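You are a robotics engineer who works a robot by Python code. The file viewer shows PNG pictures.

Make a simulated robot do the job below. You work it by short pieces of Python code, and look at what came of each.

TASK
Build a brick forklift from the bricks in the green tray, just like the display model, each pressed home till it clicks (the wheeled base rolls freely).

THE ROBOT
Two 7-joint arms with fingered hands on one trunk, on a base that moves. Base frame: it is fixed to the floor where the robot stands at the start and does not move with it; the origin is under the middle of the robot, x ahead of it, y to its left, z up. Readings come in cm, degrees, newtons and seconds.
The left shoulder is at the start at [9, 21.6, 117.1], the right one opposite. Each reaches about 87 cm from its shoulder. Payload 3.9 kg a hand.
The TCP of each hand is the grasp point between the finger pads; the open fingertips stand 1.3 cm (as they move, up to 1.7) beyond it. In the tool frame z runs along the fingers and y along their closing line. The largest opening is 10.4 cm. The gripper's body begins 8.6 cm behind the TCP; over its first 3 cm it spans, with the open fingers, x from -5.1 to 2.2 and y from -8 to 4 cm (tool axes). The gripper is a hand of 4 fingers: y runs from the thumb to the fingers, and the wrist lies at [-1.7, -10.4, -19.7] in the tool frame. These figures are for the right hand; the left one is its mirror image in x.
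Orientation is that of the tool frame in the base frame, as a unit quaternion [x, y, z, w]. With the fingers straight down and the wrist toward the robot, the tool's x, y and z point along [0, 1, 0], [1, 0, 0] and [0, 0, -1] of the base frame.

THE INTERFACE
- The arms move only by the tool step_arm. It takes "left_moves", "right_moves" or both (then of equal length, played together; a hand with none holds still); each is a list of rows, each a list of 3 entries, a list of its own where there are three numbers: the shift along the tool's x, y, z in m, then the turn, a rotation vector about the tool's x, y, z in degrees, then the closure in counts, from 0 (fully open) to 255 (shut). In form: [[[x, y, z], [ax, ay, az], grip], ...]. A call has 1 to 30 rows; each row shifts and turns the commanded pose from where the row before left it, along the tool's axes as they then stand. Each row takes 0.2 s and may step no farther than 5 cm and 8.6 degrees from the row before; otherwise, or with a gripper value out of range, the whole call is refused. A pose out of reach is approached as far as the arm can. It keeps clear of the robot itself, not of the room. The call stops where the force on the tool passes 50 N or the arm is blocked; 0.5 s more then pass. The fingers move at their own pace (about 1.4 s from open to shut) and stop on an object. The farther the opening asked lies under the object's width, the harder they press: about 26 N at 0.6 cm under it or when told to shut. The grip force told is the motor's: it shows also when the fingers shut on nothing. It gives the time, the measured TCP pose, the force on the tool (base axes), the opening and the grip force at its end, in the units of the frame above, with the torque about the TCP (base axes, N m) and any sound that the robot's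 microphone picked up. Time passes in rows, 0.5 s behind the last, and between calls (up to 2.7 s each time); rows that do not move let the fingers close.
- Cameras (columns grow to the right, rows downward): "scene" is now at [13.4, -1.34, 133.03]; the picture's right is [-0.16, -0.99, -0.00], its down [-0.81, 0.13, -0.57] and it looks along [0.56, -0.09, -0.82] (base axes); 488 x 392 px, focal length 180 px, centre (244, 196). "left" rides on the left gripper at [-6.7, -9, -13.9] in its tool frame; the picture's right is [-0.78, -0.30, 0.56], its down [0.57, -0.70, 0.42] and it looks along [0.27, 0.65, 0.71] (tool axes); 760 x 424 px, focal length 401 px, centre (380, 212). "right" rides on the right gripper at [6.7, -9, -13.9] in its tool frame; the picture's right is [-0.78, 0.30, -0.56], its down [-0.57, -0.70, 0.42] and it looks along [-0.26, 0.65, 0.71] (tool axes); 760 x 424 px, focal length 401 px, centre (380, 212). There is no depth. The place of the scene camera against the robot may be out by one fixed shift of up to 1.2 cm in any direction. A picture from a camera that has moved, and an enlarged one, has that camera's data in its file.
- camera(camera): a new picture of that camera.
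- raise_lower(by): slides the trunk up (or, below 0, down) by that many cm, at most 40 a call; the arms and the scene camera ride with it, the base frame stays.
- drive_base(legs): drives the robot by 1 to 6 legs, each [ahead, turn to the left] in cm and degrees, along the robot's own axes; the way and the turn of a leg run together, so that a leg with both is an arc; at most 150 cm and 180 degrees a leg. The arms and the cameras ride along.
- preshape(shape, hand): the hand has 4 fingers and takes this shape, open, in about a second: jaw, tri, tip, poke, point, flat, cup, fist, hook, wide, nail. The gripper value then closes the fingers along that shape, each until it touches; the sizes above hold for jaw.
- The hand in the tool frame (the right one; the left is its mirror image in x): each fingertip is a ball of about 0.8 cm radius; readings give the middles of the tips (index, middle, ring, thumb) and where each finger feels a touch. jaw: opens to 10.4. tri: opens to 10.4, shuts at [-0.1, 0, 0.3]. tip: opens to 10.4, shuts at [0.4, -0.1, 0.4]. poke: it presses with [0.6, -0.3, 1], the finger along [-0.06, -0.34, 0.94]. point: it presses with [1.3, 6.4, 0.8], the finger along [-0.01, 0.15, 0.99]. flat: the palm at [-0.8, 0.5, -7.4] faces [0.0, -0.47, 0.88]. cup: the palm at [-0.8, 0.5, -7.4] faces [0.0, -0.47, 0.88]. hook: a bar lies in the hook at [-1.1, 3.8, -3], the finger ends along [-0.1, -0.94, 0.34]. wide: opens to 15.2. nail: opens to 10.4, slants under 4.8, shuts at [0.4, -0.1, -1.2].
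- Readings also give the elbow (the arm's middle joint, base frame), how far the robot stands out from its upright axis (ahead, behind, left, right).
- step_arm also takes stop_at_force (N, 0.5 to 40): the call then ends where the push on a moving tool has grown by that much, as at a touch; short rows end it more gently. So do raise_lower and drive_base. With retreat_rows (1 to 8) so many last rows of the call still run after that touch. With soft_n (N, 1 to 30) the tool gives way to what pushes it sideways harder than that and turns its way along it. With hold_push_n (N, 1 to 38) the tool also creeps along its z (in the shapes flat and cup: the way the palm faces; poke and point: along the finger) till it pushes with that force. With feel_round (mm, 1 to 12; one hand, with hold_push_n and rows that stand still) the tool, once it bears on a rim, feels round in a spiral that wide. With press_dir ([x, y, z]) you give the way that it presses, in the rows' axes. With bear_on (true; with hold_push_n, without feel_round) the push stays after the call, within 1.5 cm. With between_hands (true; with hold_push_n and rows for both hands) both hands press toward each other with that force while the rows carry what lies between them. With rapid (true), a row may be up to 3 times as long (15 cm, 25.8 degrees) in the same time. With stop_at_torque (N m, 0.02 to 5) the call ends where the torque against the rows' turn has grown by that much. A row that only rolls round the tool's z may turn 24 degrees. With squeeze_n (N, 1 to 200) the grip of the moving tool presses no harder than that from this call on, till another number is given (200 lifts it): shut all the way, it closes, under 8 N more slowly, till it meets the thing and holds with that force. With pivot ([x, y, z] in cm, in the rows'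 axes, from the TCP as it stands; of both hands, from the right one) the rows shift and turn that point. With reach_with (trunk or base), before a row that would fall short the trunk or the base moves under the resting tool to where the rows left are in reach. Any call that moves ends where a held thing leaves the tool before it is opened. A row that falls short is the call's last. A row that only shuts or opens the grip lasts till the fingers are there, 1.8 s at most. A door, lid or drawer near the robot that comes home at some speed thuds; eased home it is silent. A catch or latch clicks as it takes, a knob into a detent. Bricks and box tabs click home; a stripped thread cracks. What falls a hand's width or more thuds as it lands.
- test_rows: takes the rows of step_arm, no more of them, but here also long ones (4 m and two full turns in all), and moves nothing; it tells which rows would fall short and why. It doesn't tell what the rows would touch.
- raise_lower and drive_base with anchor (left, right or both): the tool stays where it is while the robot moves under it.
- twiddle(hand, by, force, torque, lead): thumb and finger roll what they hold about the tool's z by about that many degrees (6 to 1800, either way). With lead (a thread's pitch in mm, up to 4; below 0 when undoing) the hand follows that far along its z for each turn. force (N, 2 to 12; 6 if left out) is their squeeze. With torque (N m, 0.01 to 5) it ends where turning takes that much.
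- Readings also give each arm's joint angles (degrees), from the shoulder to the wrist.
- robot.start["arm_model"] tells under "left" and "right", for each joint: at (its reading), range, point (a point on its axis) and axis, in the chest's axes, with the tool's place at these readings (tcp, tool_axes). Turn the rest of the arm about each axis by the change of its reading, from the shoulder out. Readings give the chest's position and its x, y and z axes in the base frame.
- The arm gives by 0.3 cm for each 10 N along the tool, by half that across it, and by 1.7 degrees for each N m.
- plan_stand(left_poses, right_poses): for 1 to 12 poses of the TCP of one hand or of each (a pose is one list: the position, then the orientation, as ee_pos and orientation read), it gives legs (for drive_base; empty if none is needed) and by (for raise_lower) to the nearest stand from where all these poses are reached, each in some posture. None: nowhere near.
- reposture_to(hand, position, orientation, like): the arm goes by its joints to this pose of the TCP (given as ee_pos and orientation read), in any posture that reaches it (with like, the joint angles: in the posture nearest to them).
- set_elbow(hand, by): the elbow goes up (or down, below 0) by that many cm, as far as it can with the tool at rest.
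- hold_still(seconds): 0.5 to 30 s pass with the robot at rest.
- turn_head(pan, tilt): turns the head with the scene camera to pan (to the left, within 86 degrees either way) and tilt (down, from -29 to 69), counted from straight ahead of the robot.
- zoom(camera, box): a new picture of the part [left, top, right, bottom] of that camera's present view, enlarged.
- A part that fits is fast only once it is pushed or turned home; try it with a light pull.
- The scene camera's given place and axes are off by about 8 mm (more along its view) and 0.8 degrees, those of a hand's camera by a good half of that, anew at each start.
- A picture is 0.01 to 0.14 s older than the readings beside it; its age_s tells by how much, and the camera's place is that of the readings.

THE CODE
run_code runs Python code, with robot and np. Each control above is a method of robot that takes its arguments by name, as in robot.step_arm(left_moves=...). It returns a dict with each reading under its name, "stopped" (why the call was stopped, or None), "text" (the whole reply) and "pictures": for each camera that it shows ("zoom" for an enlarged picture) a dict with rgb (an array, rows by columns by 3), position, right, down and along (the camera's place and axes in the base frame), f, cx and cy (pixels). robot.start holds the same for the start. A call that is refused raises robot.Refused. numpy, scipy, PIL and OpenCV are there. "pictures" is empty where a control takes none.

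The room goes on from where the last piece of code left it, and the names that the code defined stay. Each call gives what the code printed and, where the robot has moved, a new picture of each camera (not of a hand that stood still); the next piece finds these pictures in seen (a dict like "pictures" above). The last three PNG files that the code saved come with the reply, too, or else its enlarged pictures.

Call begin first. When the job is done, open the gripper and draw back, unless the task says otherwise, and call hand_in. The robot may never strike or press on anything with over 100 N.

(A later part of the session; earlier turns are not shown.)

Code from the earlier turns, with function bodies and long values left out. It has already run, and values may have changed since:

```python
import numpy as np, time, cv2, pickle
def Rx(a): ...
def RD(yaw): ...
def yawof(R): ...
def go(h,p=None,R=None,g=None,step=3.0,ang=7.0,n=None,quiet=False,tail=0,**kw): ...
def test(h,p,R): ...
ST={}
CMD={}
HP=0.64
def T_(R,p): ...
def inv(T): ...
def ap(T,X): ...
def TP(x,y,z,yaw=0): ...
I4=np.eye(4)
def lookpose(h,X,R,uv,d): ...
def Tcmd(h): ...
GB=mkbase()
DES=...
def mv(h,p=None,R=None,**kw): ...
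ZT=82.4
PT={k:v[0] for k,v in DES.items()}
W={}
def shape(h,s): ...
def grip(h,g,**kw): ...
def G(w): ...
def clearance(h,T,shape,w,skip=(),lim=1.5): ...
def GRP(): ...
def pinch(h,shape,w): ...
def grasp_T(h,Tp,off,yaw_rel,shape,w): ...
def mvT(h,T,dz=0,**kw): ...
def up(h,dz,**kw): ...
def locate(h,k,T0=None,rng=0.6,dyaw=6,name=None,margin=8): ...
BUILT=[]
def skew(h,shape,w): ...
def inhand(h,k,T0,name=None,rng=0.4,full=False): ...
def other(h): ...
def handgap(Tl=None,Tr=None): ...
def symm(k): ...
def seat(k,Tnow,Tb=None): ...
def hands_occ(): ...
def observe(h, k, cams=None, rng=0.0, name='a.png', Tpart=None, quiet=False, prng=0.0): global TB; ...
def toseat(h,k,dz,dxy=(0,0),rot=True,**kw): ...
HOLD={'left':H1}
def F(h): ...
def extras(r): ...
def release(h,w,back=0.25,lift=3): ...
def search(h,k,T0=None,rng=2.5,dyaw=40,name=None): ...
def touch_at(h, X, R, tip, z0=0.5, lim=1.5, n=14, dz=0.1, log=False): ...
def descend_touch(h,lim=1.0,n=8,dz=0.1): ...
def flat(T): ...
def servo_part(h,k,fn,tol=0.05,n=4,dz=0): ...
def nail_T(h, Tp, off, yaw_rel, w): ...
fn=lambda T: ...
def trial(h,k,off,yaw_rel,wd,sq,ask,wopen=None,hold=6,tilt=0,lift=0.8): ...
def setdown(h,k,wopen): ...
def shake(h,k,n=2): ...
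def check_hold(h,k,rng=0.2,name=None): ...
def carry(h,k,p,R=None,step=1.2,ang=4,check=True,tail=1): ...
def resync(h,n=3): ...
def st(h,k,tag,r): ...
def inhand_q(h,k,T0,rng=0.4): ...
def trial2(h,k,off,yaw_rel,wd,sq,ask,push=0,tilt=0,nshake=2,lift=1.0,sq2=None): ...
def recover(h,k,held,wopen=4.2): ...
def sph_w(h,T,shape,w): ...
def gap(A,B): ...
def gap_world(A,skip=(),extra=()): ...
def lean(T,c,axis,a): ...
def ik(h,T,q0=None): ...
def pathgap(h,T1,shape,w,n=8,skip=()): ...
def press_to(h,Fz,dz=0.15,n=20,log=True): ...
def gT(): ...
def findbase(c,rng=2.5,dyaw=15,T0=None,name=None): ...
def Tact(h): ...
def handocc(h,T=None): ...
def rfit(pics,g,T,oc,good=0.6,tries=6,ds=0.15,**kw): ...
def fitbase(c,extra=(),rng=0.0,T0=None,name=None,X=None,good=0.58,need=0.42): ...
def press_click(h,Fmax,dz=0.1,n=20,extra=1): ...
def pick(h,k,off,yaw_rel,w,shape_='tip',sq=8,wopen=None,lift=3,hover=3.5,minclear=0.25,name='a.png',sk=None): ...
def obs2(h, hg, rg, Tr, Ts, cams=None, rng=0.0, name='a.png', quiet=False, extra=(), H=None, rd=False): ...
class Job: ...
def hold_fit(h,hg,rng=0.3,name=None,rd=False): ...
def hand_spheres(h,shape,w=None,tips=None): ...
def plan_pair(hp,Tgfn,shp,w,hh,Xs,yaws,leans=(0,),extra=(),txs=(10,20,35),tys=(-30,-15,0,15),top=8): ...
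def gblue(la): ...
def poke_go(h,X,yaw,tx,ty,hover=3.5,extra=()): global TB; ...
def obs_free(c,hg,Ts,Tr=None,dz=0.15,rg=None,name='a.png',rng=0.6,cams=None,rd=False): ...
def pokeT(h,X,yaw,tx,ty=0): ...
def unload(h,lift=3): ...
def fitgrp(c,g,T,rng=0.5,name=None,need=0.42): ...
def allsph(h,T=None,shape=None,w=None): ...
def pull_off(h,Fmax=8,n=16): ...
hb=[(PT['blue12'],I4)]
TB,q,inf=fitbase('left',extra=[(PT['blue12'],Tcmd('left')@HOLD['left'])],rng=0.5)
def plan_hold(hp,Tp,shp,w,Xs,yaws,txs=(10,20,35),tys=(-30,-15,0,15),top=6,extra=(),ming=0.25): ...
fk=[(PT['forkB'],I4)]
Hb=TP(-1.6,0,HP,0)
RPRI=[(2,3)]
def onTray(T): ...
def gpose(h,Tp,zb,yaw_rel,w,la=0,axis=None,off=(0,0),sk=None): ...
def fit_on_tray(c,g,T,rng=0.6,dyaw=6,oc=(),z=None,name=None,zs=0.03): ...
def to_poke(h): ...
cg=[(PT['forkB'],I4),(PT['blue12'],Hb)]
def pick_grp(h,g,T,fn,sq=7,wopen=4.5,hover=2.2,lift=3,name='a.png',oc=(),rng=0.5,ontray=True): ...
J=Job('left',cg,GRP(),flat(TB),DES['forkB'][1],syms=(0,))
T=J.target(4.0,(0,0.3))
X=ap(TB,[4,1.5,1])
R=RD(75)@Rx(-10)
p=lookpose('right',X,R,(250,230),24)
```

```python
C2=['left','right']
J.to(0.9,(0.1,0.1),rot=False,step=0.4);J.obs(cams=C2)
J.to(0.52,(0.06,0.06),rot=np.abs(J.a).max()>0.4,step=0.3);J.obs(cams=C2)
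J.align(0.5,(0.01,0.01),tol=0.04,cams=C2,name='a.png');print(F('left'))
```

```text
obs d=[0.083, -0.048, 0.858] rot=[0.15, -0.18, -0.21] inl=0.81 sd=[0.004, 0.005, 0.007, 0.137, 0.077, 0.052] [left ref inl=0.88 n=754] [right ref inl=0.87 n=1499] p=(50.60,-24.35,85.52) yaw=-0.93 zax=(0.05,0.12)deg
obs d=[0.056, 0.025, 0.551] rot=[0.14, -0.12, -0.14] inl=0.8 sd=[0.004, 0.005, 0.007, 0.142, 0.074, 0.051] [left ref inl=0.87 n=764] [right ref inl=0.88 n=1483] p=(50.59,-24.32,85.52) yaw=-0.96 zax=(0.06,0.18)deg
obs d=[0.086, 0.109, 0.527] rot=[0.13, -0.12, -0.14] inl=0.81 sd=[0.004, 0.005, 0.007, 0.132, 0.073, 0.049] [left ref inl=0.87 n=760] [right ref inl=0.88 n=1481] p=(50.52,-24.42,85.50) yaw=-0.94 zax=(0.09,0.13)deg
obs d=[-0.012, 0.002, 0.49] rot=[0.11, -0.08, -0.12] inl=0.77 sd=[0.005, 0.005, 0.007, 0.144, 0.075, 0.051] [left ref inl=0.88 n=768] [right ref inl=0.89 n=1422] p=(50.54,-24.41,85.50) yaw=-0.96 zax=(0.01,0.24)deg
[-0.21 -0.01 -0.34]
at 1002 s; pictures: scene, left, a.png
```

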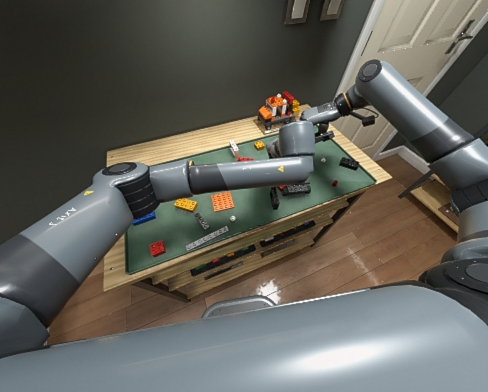

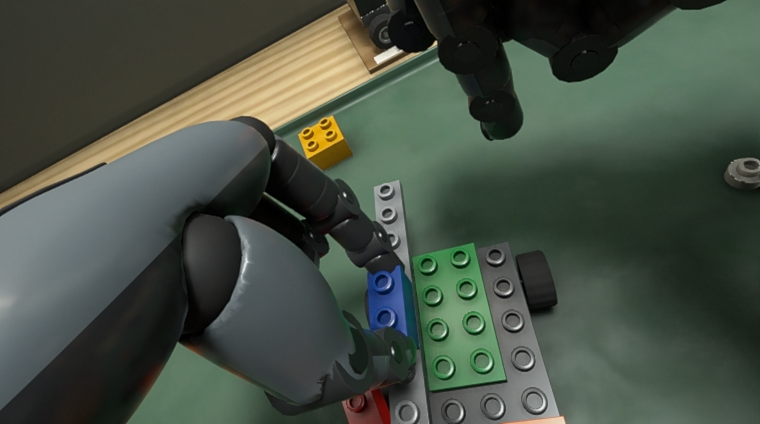

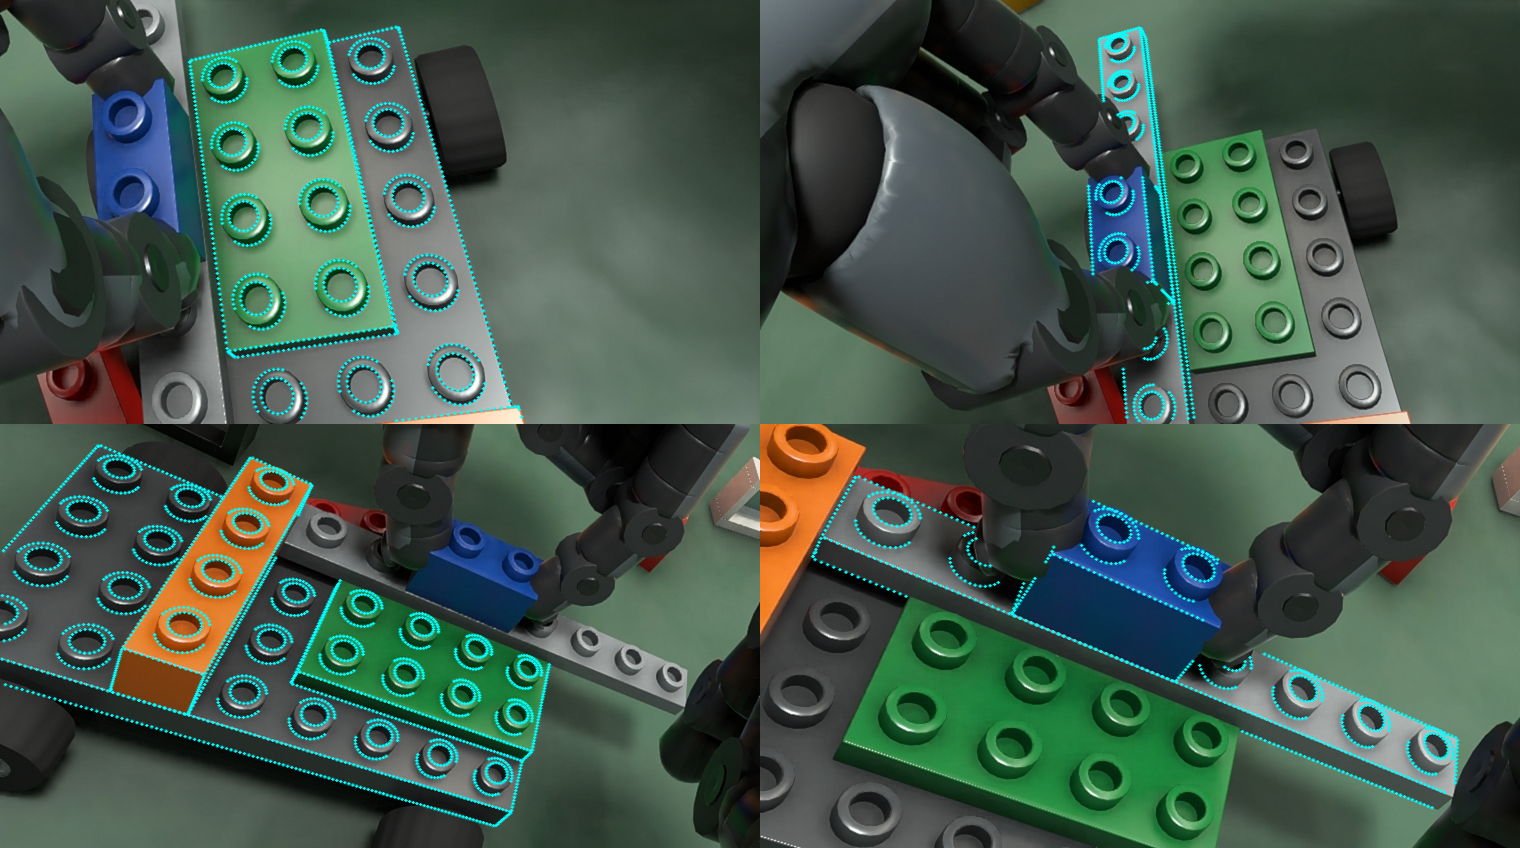

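```python
r=press_click('left',8,dz=0.12,n=12)
J.obs(cams=C2,name='a.png')
```

```text
Fz [0.2, 1.8, 3.8, 7.7, 7.5, 9.2] last F [-0.25  1.04  9.25] M [-0.02, 0.13, 0.02] []
obs d=[0.007, 0.003, 0.304] rot=[0.27, -0.53, 0.02] inl=0.85 sd=[0.004, 0.005, 0.007, 0.139, 0.074, 0.05] [left ref inl=0.86 n=771] [right ref inl=0.88 n=1474] p=(50.55,-24.38,84.98) yaw=-0.93 zax=(-0.04,0.00)deg
at 1008 s; pictures: scene, a.png
```

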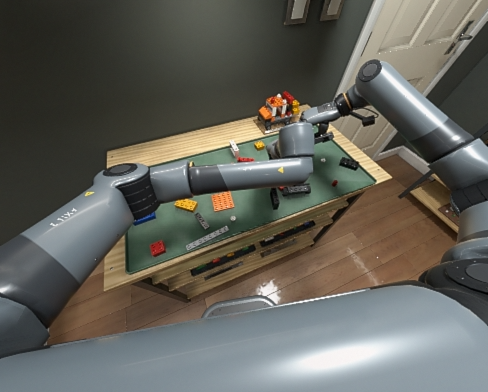

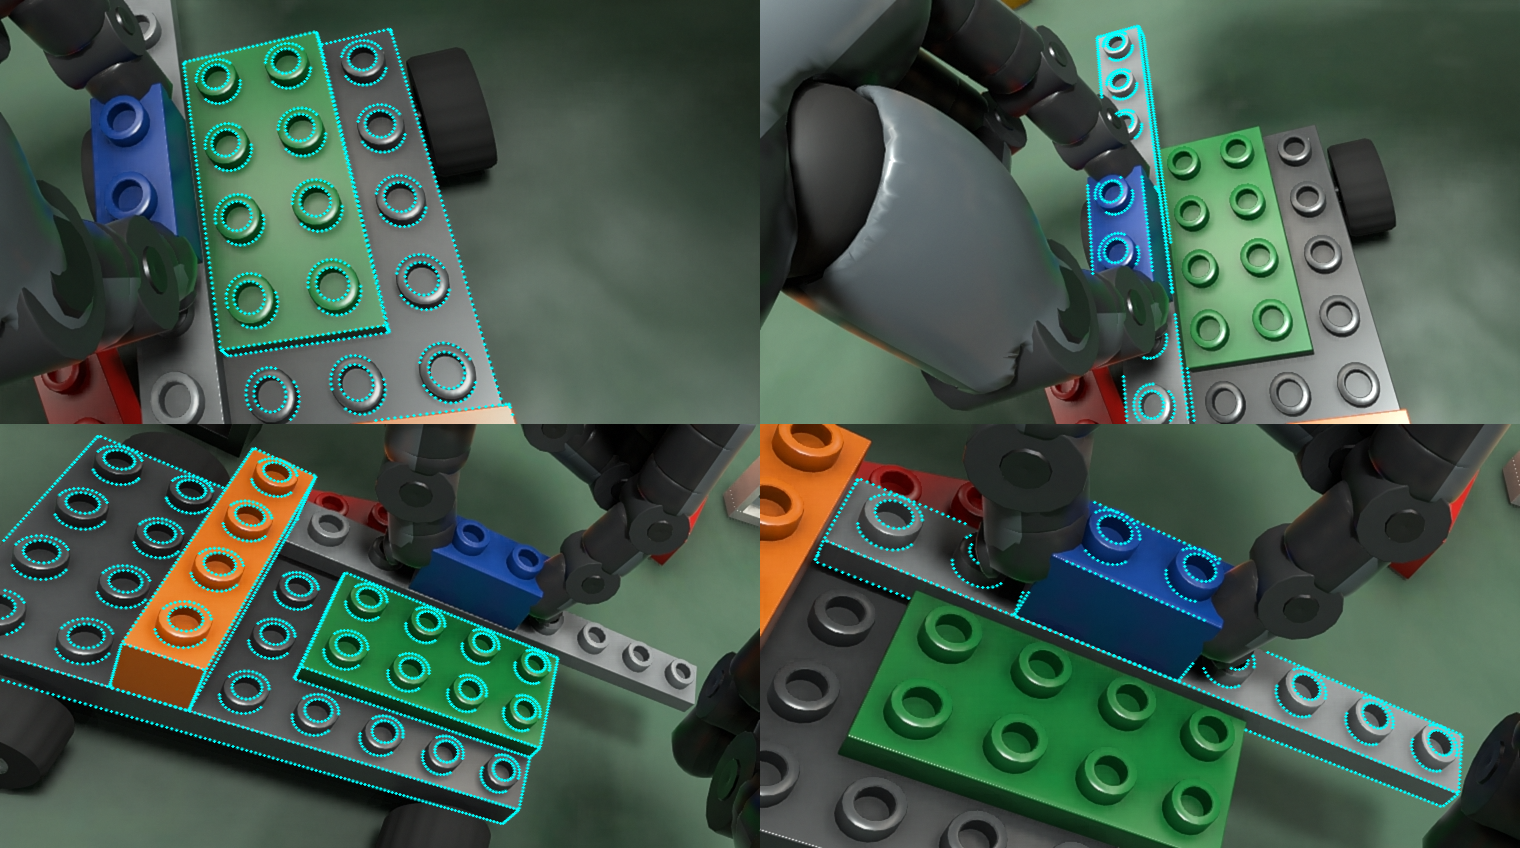

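```python
r=press_click('left',18,dz=0.15,n=10)
J.Tr[2,3]-=0.3
J.obs(cams=C2,name='a.png',rng=0.2)
```

```text
Fz [10.9, 12.4, 13.4, 14.7, 18.4] last F [ 0.12  2.34 18.41] M [-0.01, 0.37, -0.04] [(3, {'heard': 'click'})]
obs d=[0.01, 0.007, -0.013] rot=[0.09, -0.04, 0.0] inl=0.83 sd=[0.004, 0.005, 0.008, 0.153, 0.079, 0.053] [left ref inl=0.89 n=777] [right ref inl=0.83 n=1575] p=(50.58,-24.39,84.53) yaw=-0.95 zax=(-0.09,0.12)deg
at 1012 s; pictures: scene, left, a.png
```

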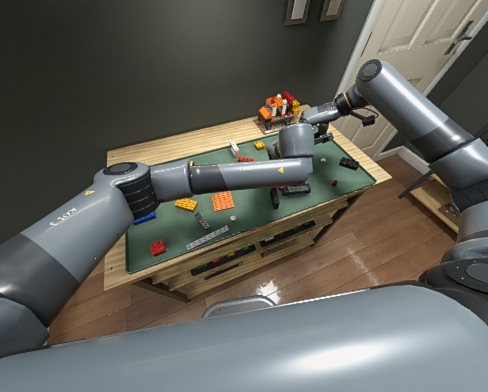

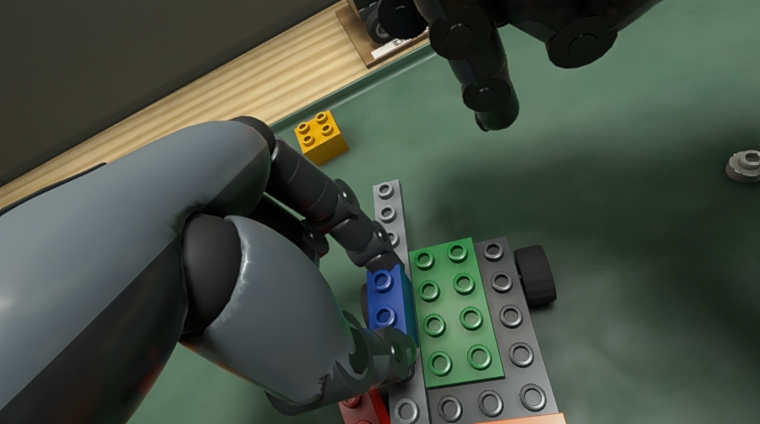

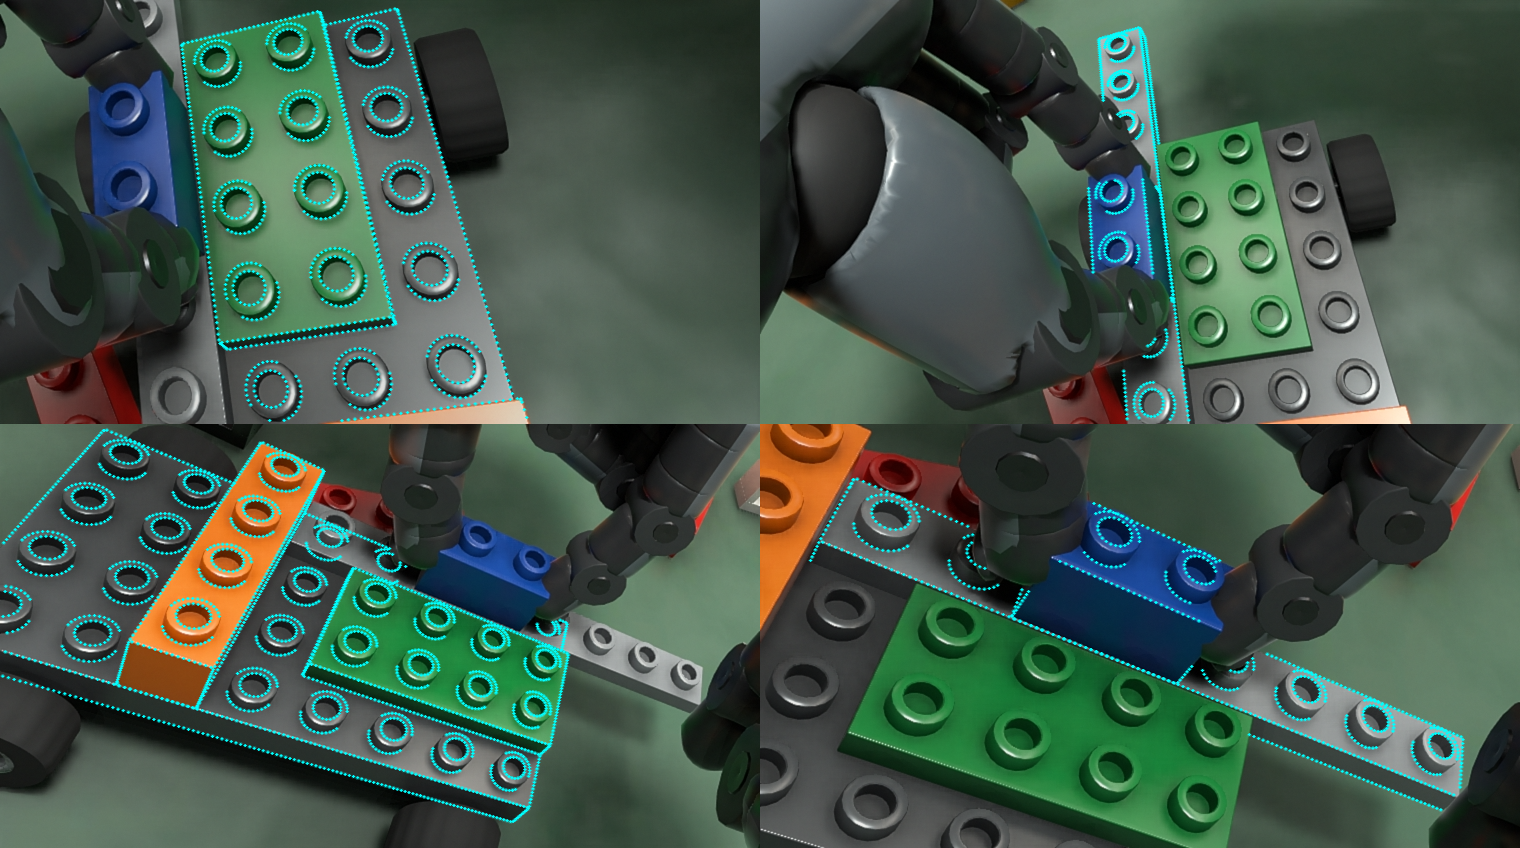

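```python
BUILT.append('forkB');W.pop('forkB',None)
HOLD['left']=HOLD['left']@Hb
up('left',0.7,step=0.25,tail=3,quiet=True);print(F('left'))
TB=flat(J.Tr);TB[2,3]=85.6
exb=[(PT['blue12'],TB@DES['forkB'][1]@Hb)]
Tr=poke_go('right',(3.2,-0.1,HP+0.1),75,20,0,hover=3.0,extra=exb)
print(ST['right_fingertips'][0],handgap())
```

```text
[-0.05  0.34  7.67]
path [1.94 2.78]
p=(50.48,-24.48,85.56) yaw=-1.12 zax=(0.13,-0.08)deg 0.84
path [ 1.8  -0.26]
[0.7, -0.03, 0.31] 1.8
at 1017 s; pictures: scene, right, a.png
```

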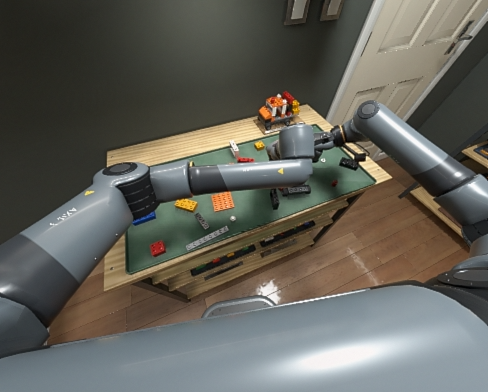

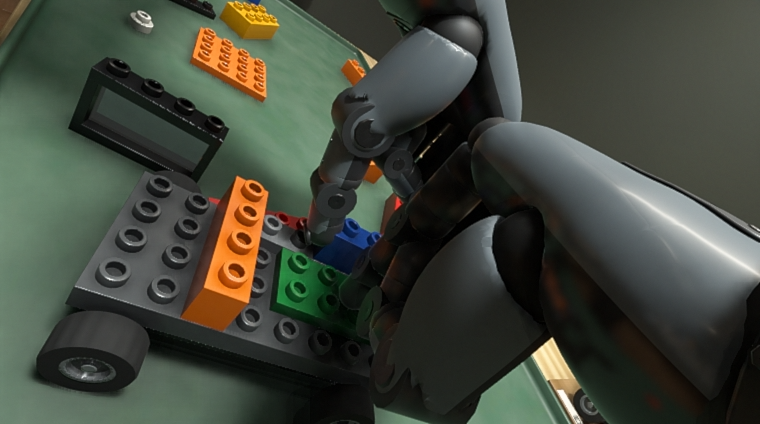

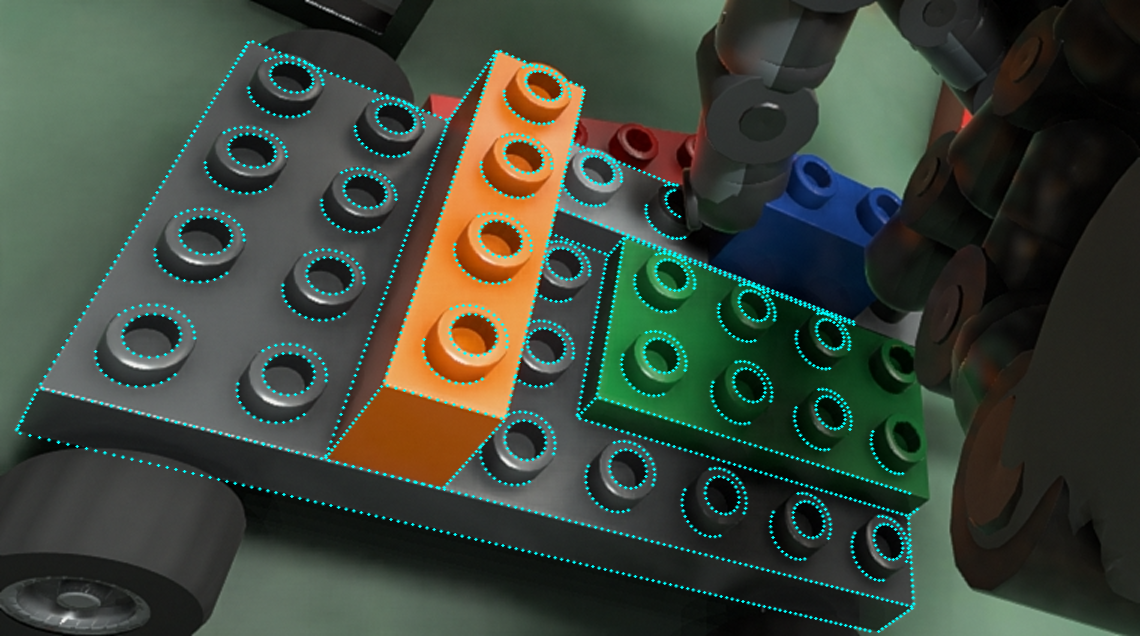

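```python
press_to('right',13,dz=0.15,n=16)
print(F('left'),F('right'))
grip('left',255,squeeze_n=7,quiet=True)
pull_off('left',Fmax=8,n=16)
print(ST['left_gripper_width'],ST['left_fingertips'][::3])
```

```text
[[-0.1, 0.1, 0.0], [0.4, -0.1, 1.8], [-0.4, 0.3, 2.6], [0.4, -0.5, 4.7], [-0.1, 0.1, 6.3], [-0.4, 0.1, 7.3], [-1.0, -0.3, 9.1], [-1.7, -1.3, 10.2], [-1.1, -2.3, 13.6]]
[ 0.97 -0.79  7.19] [-1.07 -2.32 13.55]
[3.8, 1.1, -1.2, -1.7, -4.8, -3.9, -0.5] [(4, {'heard': 'pop'})] other F [ 0.22 -2.11 13.76]
1.36 [[-0.84, 1.34, 0.48], [0.11, -2.1, 0.2]]
at 1034 s; pictures: scene, right, left
```

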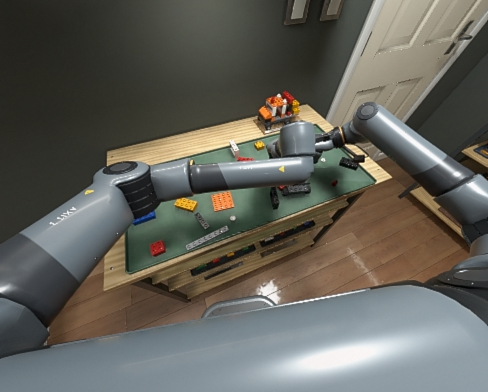

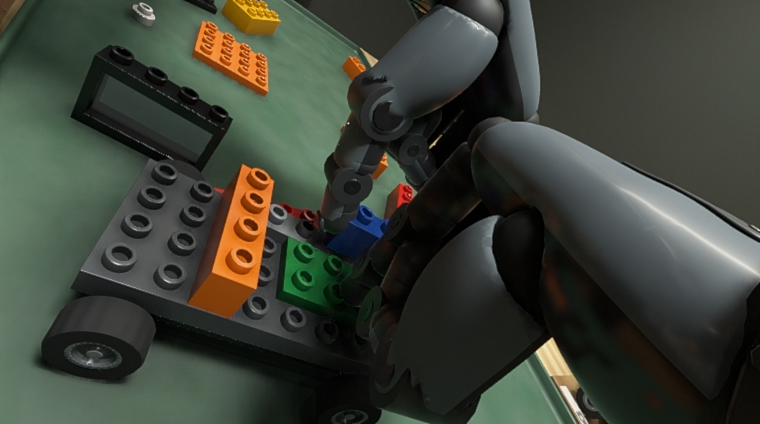

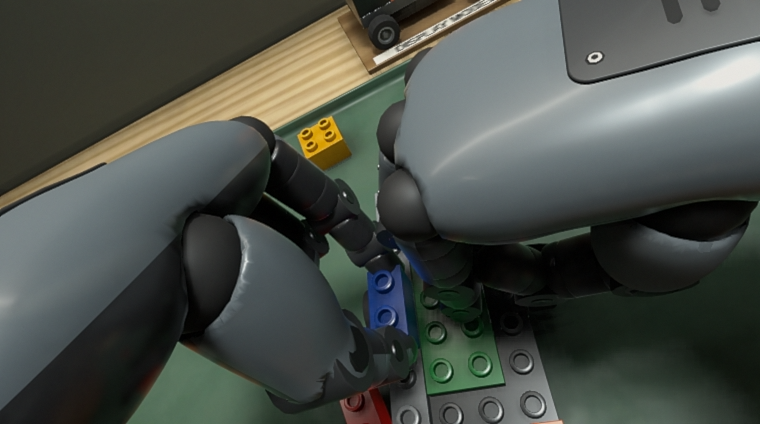

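```python
go('left',CMD['left'][0]+[0,0.1,0.8],step=0.3,quiet=True,stop_at_force=4)
go('left',CMD['left'][0]+[0,1.5,3],step=0.8,quiet=True,tail=1)
unload('right',lift=1.5)
go('right',CMD['right'][0]+[3,-5,4],step=1.5,quiet=True,tail=2)
hold_fit('left',hb)
rg=GB+[DES[k] for k in BUILT if k!='forkB']
print(obs_free('right',fk,DES['forkB'][1],dz=0,rg=rg,name='a.png',rng=0.5)[:2])
```

```text
hold p=(53.78,-20.44,90.36) yaw=-1.41 zax=(0.40,0.08)deg tool [ 0.06 -0.19  1.76] 0.96 w 1.35
obs d=[0.004, -0.011, -0.01] rot=[-0.42, 0.06, -0.0] inl=0.75 sd=[0.025, 0.061, 0.051, 0.452, 0.403, 0.464] [right ref inl=0.77 n=1474] p=(50.49,-24.33,85.63) yaw=-1.05 zax=(0.08,0.02)deg
(array([ 0.  , -0.01, -0.01]), array([-0.42,  0.06, -0.  ]))
at 1041 s; pictures: scene, right, left, a.png
```

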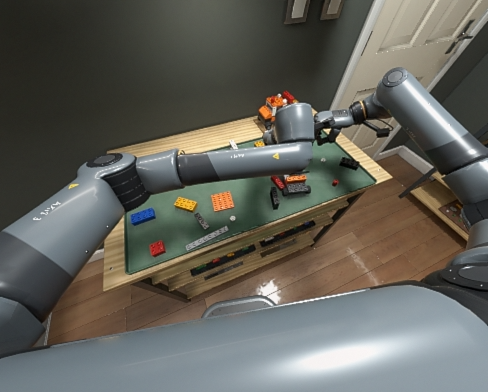

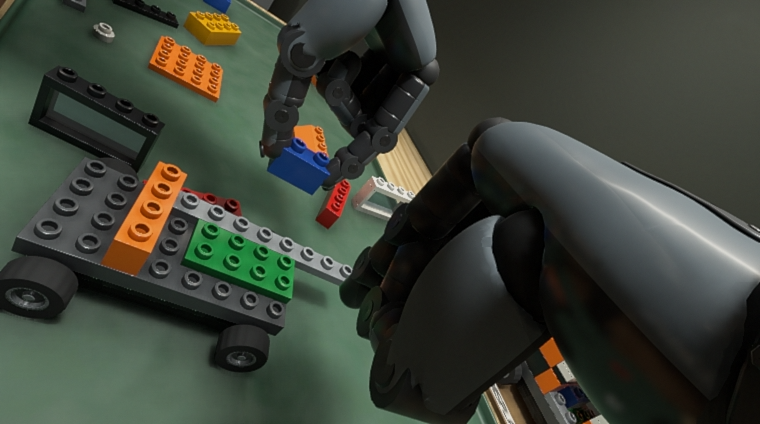

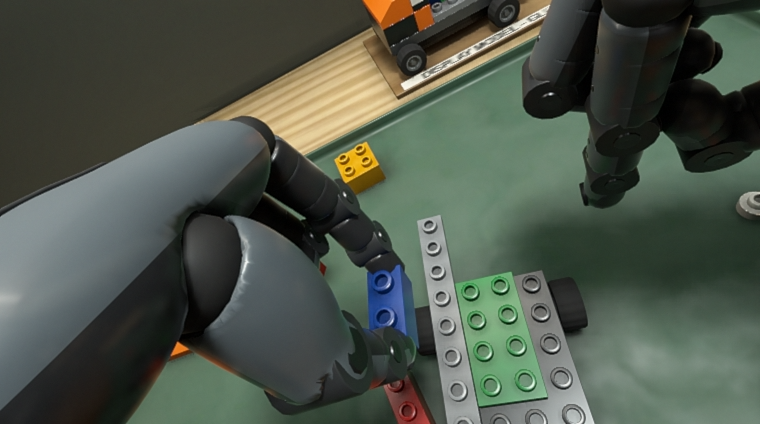

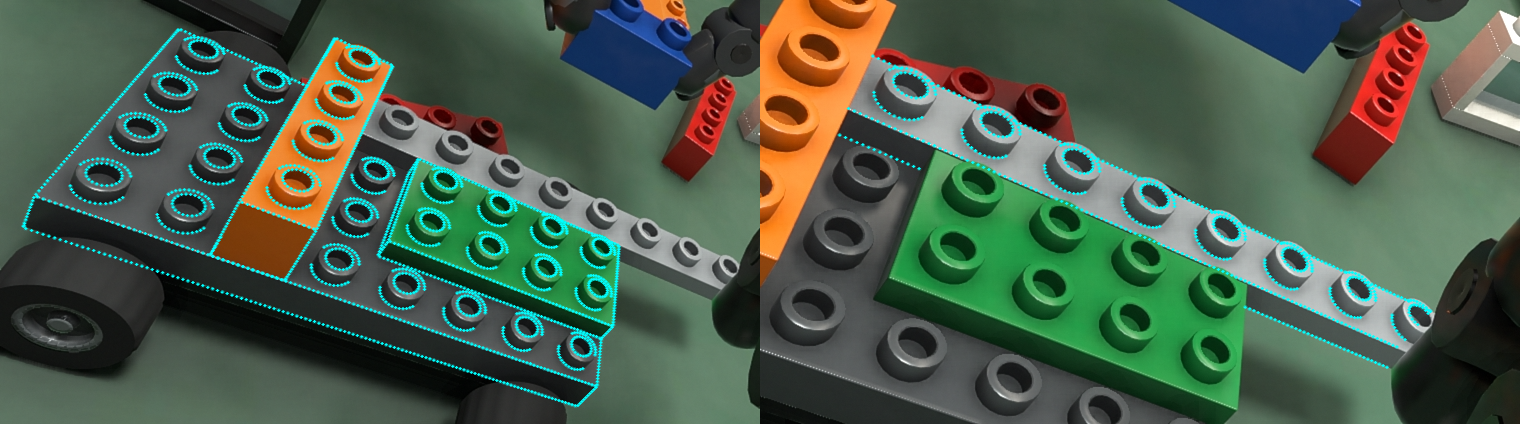

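```python
mv('right',[52,-38,98],quiet=True)
up('left',3,quiet=True)
fa=[(PT['forkA'],I4)]
Tt=W['forkA']@Hb@inv(HOLD['left']);print(np.round(Tt[:3,3],1),yawof(Tt[:3,:3]),clearance('left',Tt,'tip',2.0))
print(ik('left',Tt)[1:])
mv('left',[*Tt[:2,3],CMD['left'][0][2]],Tt[:3,:3],step=3,quiet=True)
mvT('left',Tt,3.5,tail=2,quiet=True)
resync('left')
hold_fit('left',hb)
W['forkA'],q=fit_on_tray('left',fa,W['forkA'],rng=0.9,oc=[(PT['blue12'],Tcmd('left')@HOLD['left'])],zs=0.3,name='a.png')
```

```text
[33.6  7.1 84.8] -54.03030783423201 {'forkA': 0.3, 'tray': 1.28}
(0.025899127000755584, 1.9269918993813917e-11)
NOT OK left [33.62  7.11 95.07] left hand would fall short: row 5, 6 (row 5: joint 4, 6 at its end (1 is at the shoulder); short by 0.7 cm and 1.0 degrees; another posture of the arm reaches the last pose; with reach_with the robot looks for a place from which t
Traceback (most recent call last):
  File "code110", line 6, in <module>
    mv('left',[*Tt[:2,3],CMD['left'][0][2]],Tt[:3,:3],step=3,quiet=True)
    ~~^^^^^^^^^^^^^^^^^^^^^^^^^^^^^^^^^^^^^^^^^^^^^^^^^^^^^^^^^^^^^^^^^^
  File "code18", line 8, in mv
    if not ok(h,p,R): raise RuntimeError('unreachable')
                      ^^^^^^^^^^^^^^^^^^^^^^^^^^^^^^^^^
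RuntimeError: unreachable
at 1044 s; pictures: scene, right, left
```

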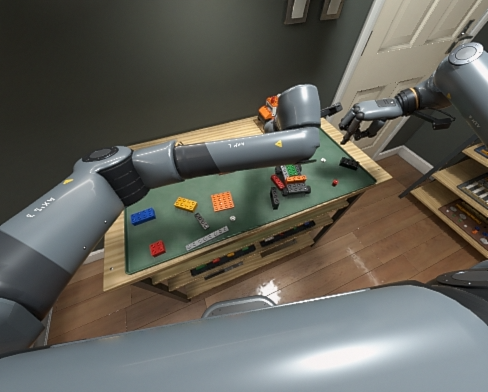

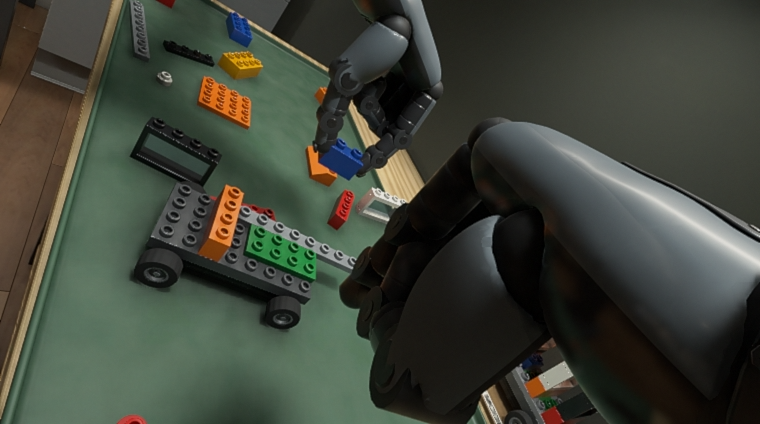

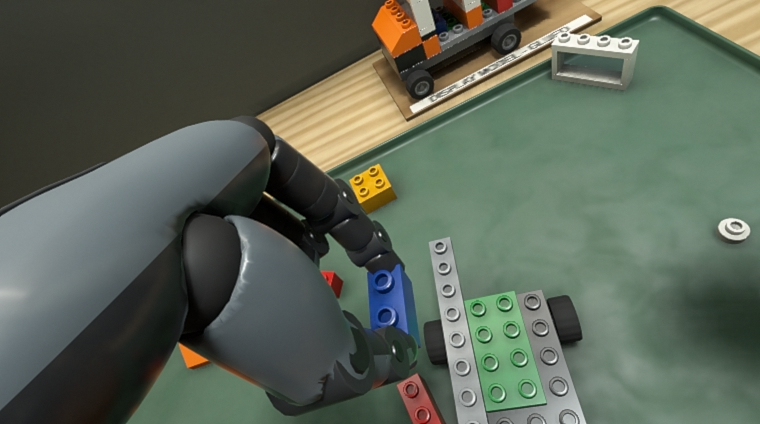

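```python
print(ST['chest position'],robot.start['chest position'])
print(test('left',Tt[:3,3]+[0,0,3],Tt[:3,:3])['text'])
ch=list(ST['chest position'])
for dz in(0,4,8,12):
    T2=Tt.copy();T2[2,3]+=3-dz
    print(dz,[np.round(x,1) for x in ik('left',T2)])
```

```text
[0.06, -0.01, 114.46] [-0.08, -0.09, 114.76]
left hand would fall short: row 6 (row 6: the arm would meet the robot's body; short by 1.9 cm and 4.0 degrees; another posture of the arm reaches the last pose; with reach_with the robot looks for a place from which the rows are in reach)
left fingertips at the last pose, as now bent (base frame): [[33.8, 5.5, 87.6], [35.7, 8.6, 93.1], [37.1, 10.0, 93.4], [32.5, 8.8, 87.6]]
0 [array([  -9.3,   -7.4,  -20. ,  144. ,   24.7, -115. ,  -19.4]), np.float64(1.9), np.float64(0.0)]
4 [array([-12.4,  11.4, -22.3, 144. ,  35.3, -99.2, -11.9]), np.float64(0.0), np.float64(0.0)]
8 [array([  0.6,  56.1, -38. , 142.8,  49.9, -60.7,  11. ]), np.float64(0.0), np.float64(1.2)]
12 [array([  9.9,  64.5, -53. , 138.2,  46.5, -46.5,  17. ]), np.float64(0.0), np.float64(5.8)]
at 1044 s; pictures: scene
```

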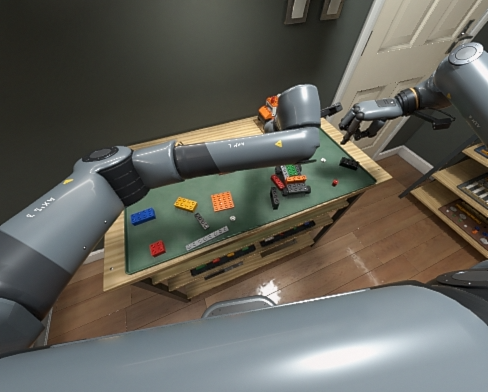

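```python
Tb_=TP(53,-8,ZT,0)
Tl=Tb_@inv(HOLD['left']);print(clearance('left',Tl,'tip',4.5),ik('left',Tl)[1:])
Tr_=gpose('right',Tb_,1.5,0,3.14,la=15,sk=-13);print(clearance('right',Tr_,'tip',4.5),ik('right',Tr_)[1:],skew('right','tip',2.5),np.round(Tr_,2))
Tf2=W['forkA']@TP(0,0,0,180)@Hb@inv(inv(Tr_)@Tb_);print(clearance('right',Tf2,'tip',4.5),ik('right',Tf2),yawof(Tf2[:3,:3]))
Tf3=flat(TB)@DES['forkA'][1]@Hb@inv(inv(Tr_)@Tb_);print(clearance('right',Tf3,'tip',4.5),ik('right',Tf3),yawof(Tf3[:3,:3]))
```

```text
{'tray': 0.67} (0.002143955506309491, 29.690716704449045)
{'tray': 0.62} (0.0020973098929458586, 19.50686370447532) -11.879854139956471 [[ 0.22  0.97  0.   52.95]
 [ 0.94 -0.22  0.26 -8.52]
 [ 0.25 -0.06 -0.97 84.12]
 [ 0.    0.    0.    1.  ]]
{'forkA': 0.27, 'tray': 1.26} (array([ 55.78,  46.76, -66.5 , 124.74,  90.09, -62.72, -12.1 ]), 0.002141333495481825, 19.26426369034202) 98.00603059462509
{'base': 0.89, 'orangeA': 0.98, 'green': 0.78, 'tray': 4.46} (array([ 10.04,  74.94, -23.54, 127.27,  45.35, -60.88,  70.53]), 0.0023405255204704298, 16.73353326048847) -13.521723710633143
at 1044 s; pictures: none, as the robot has not moved
```

```python
mv('left',[*Tl[:2,3],CMD['left'][0][2]-2],Tl[:3,:3],quiet=True)
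mvT('left',Tl,1.2,quiet=True,tail=2,step=1.5);resync('left')
hold_fit('left',hb)
Tl=Tb_@inv(HOLD['left']);mvT('left',Tl,0.25,quiet=True,tail=2,step=0.4)
descend_touch('left',lim=0.9,n=7,dz=0.1)
grip('left',G(3.0),tail=2,quiet=True);grip('left',G(4.8),tail=3,quiet=True)
up('left',3.5,step=0.6,quiet=True,tail=1)
W['blue12'],q=locate('left','blue12',Tb_,rng=0.6,name='a.png')
```

```text
resync left [0.07 0.05 0.19] [ 0.26 -0.21 -0.21]
hold p=(53.08,-7.94,84.18) yaw=0.11 zax=(0.17,-0.31)deg tool [ 0.05 -0.18  1.76] 0.96 w 1.45
touch after 5 F [-0.1  -0.18  1.73] M [-0.05, 0.01, -0.01] {}
locate blue12 p=(53.23,-8.13,82.39) yaw=-0.30 zax=(0.00,0.00)deg {'n': 214, 'inl': 0.93, 'rms': 0.0057, 'sd': [0.026, 0.015, 0.064, 0.221]}
at 1060 s; pictures: scene, left, a.png
```

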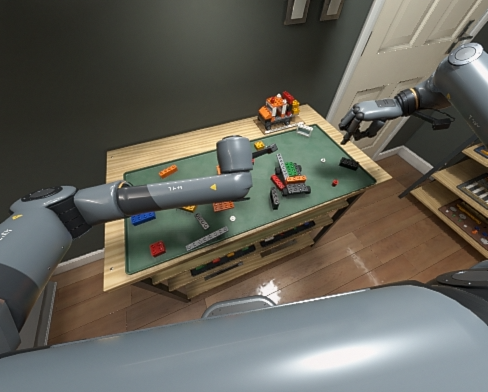

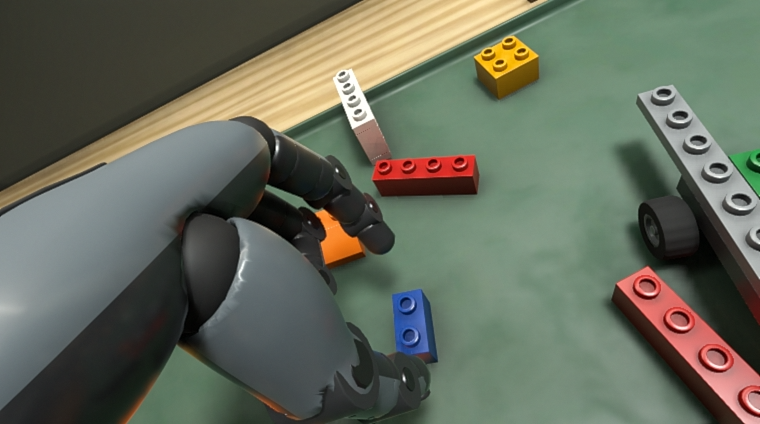

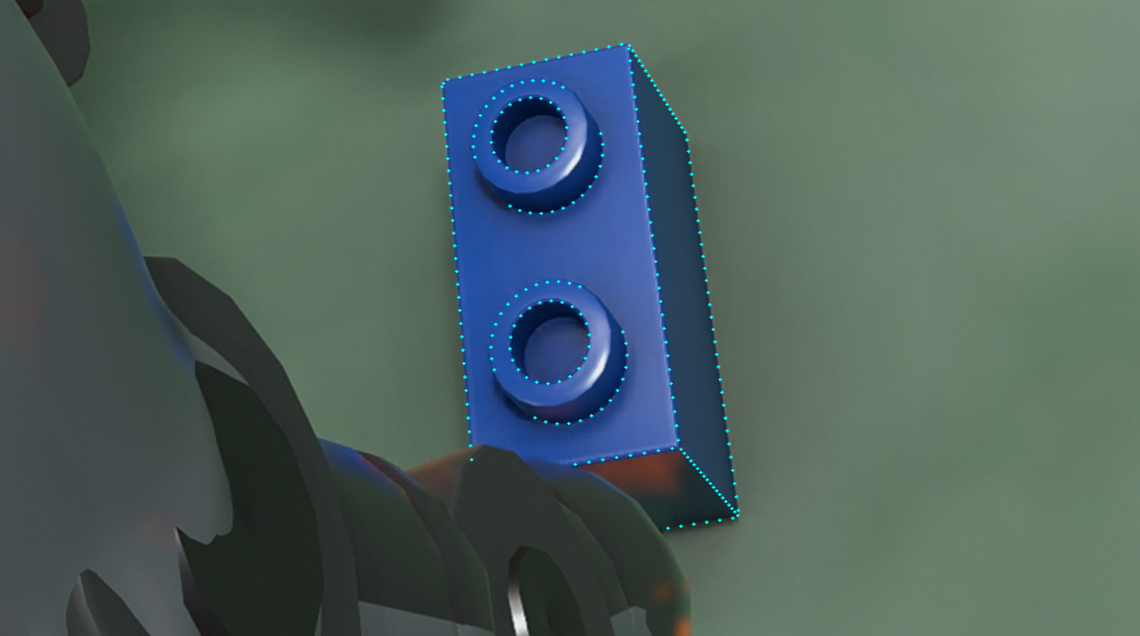

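```python
up('left',6,quiet=True)
mv('left',[52,30,97],RD(-30),quiet=True)
shape('right','tip');grip('right',G(4.5),quiet=True)
mv('right',[53,-20,96],RD(-5),quiet=True);resync('right')
pick_grp('right',hb,W['blue12'],lambda T:gpose('right',T,1.5,0,3.14,la=15,sk=-13),sq=6,hover=3.2,rng=0.8)
W.pop('blue12');print(np.round(HOLD['right'],2))
```

```text
resync right [ 0.03 -0.01 -0.04] [ 0.12 -0.36  0.19]
tray fit p=(53.27,-8.11,82.39) yaw=0.05 zax=(0.00,-0.00)deg 0.98 208
tray fit p=(53.22,-7.94,82.44) yaw=-0.04 zax=(-0.00,-0.00)deg 0.96 228
closed w 1.77 gf 6.3 [0.16 0.18 0.77] [[0.81, 1.6, 0.32], [-0.23, -2.13, 0.36]]
hold p=(53.00,-8.05,83.38) yaw=3.43 zax=(1.60,-1.45)deg tool [-0.1  -0.15  1.83] 0.94 w 1.74
[[ 0.27  0.93  0.23 -0.1 ]
 [ 0.96 -0.28 -0.03 -0.15]
 [ 0.04  0.23 -0.97  1.83]
 [ 0.    0.    0.    1.  ]]
at 1081 s; pictures: scene, right, left, a.png
```

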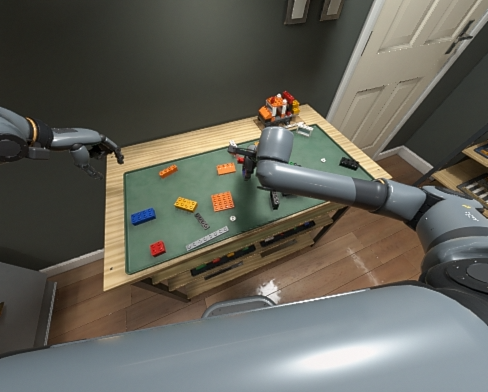

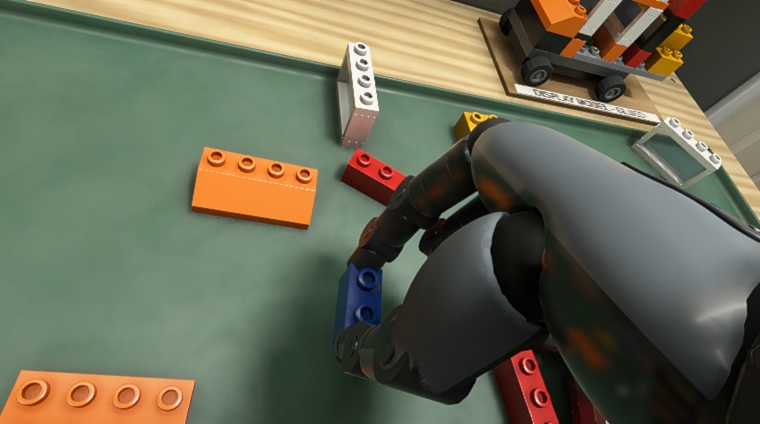

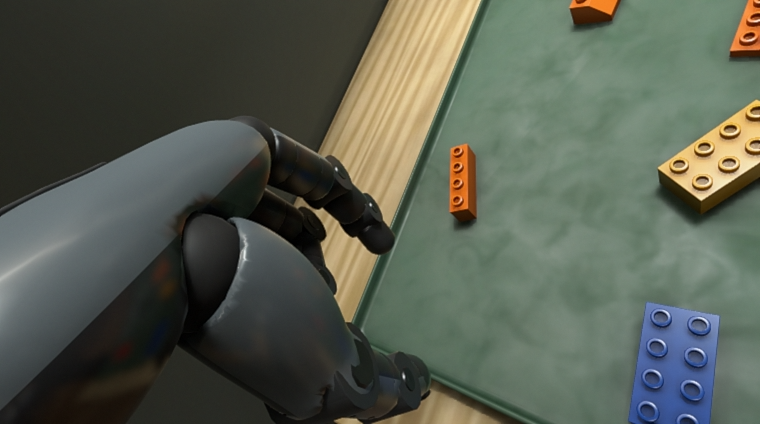

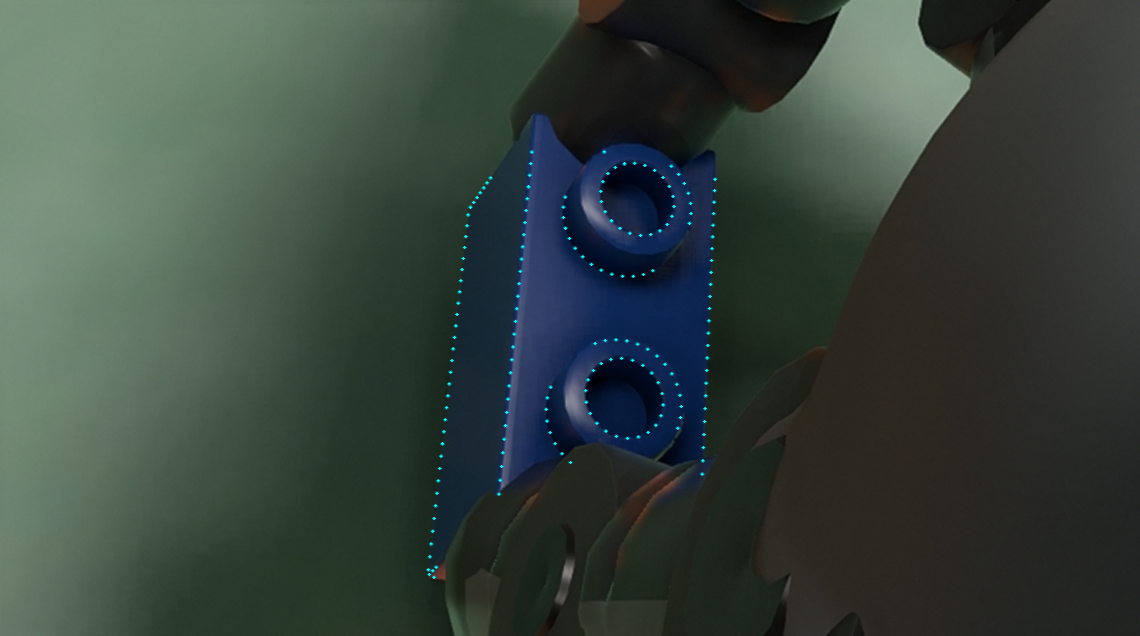

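```python
up('right',5,quiet=True)
W['forkA']=W['forkA']@TP(0,0,0,180)
Tt=W['forkA']@Hb@inv(HOLD['right']);print(np.round(Tt[:3,3],1),yawof(Tt[:3,:3]),clearance('right',Tt,'tip',2.0))
mv('right',[*Tt[:2,3],CMD['right'][0][2]],Tt[:3,:3],step=3,quiet=True)
mvT('right',Tt,3.5,tail=2,quiet=True)
resync('right')
hold_fit('right',hb)
W['forkA'],q=fit_on_tray('right',fa,W['forkA'],rng=0.9,oc=[(PT['blue12'],Tcmd('right')@HOLD['right'])],zs=0.3,name='a.png')
```

```text
[34.6  4.3 84.8] 94.51140865391096 {'forkA': 0.39, 'tray': 1.37}
resync right [0.01 0.13 0.11] [-0.21  0.09 -0.04]
hold p=(34.32,4.19,87.03) yaw=110.55 zax=(-0.21,0.63)deg tool [-0.11 -0.15  1.84] 0.94 w 1.74
tray fit p=(33.64,5.88,82.38) yaw=110.30 zax=(-0.00,0.01)deg 0.87 536
at 1088 s; pictures: scene, right, a.png
```

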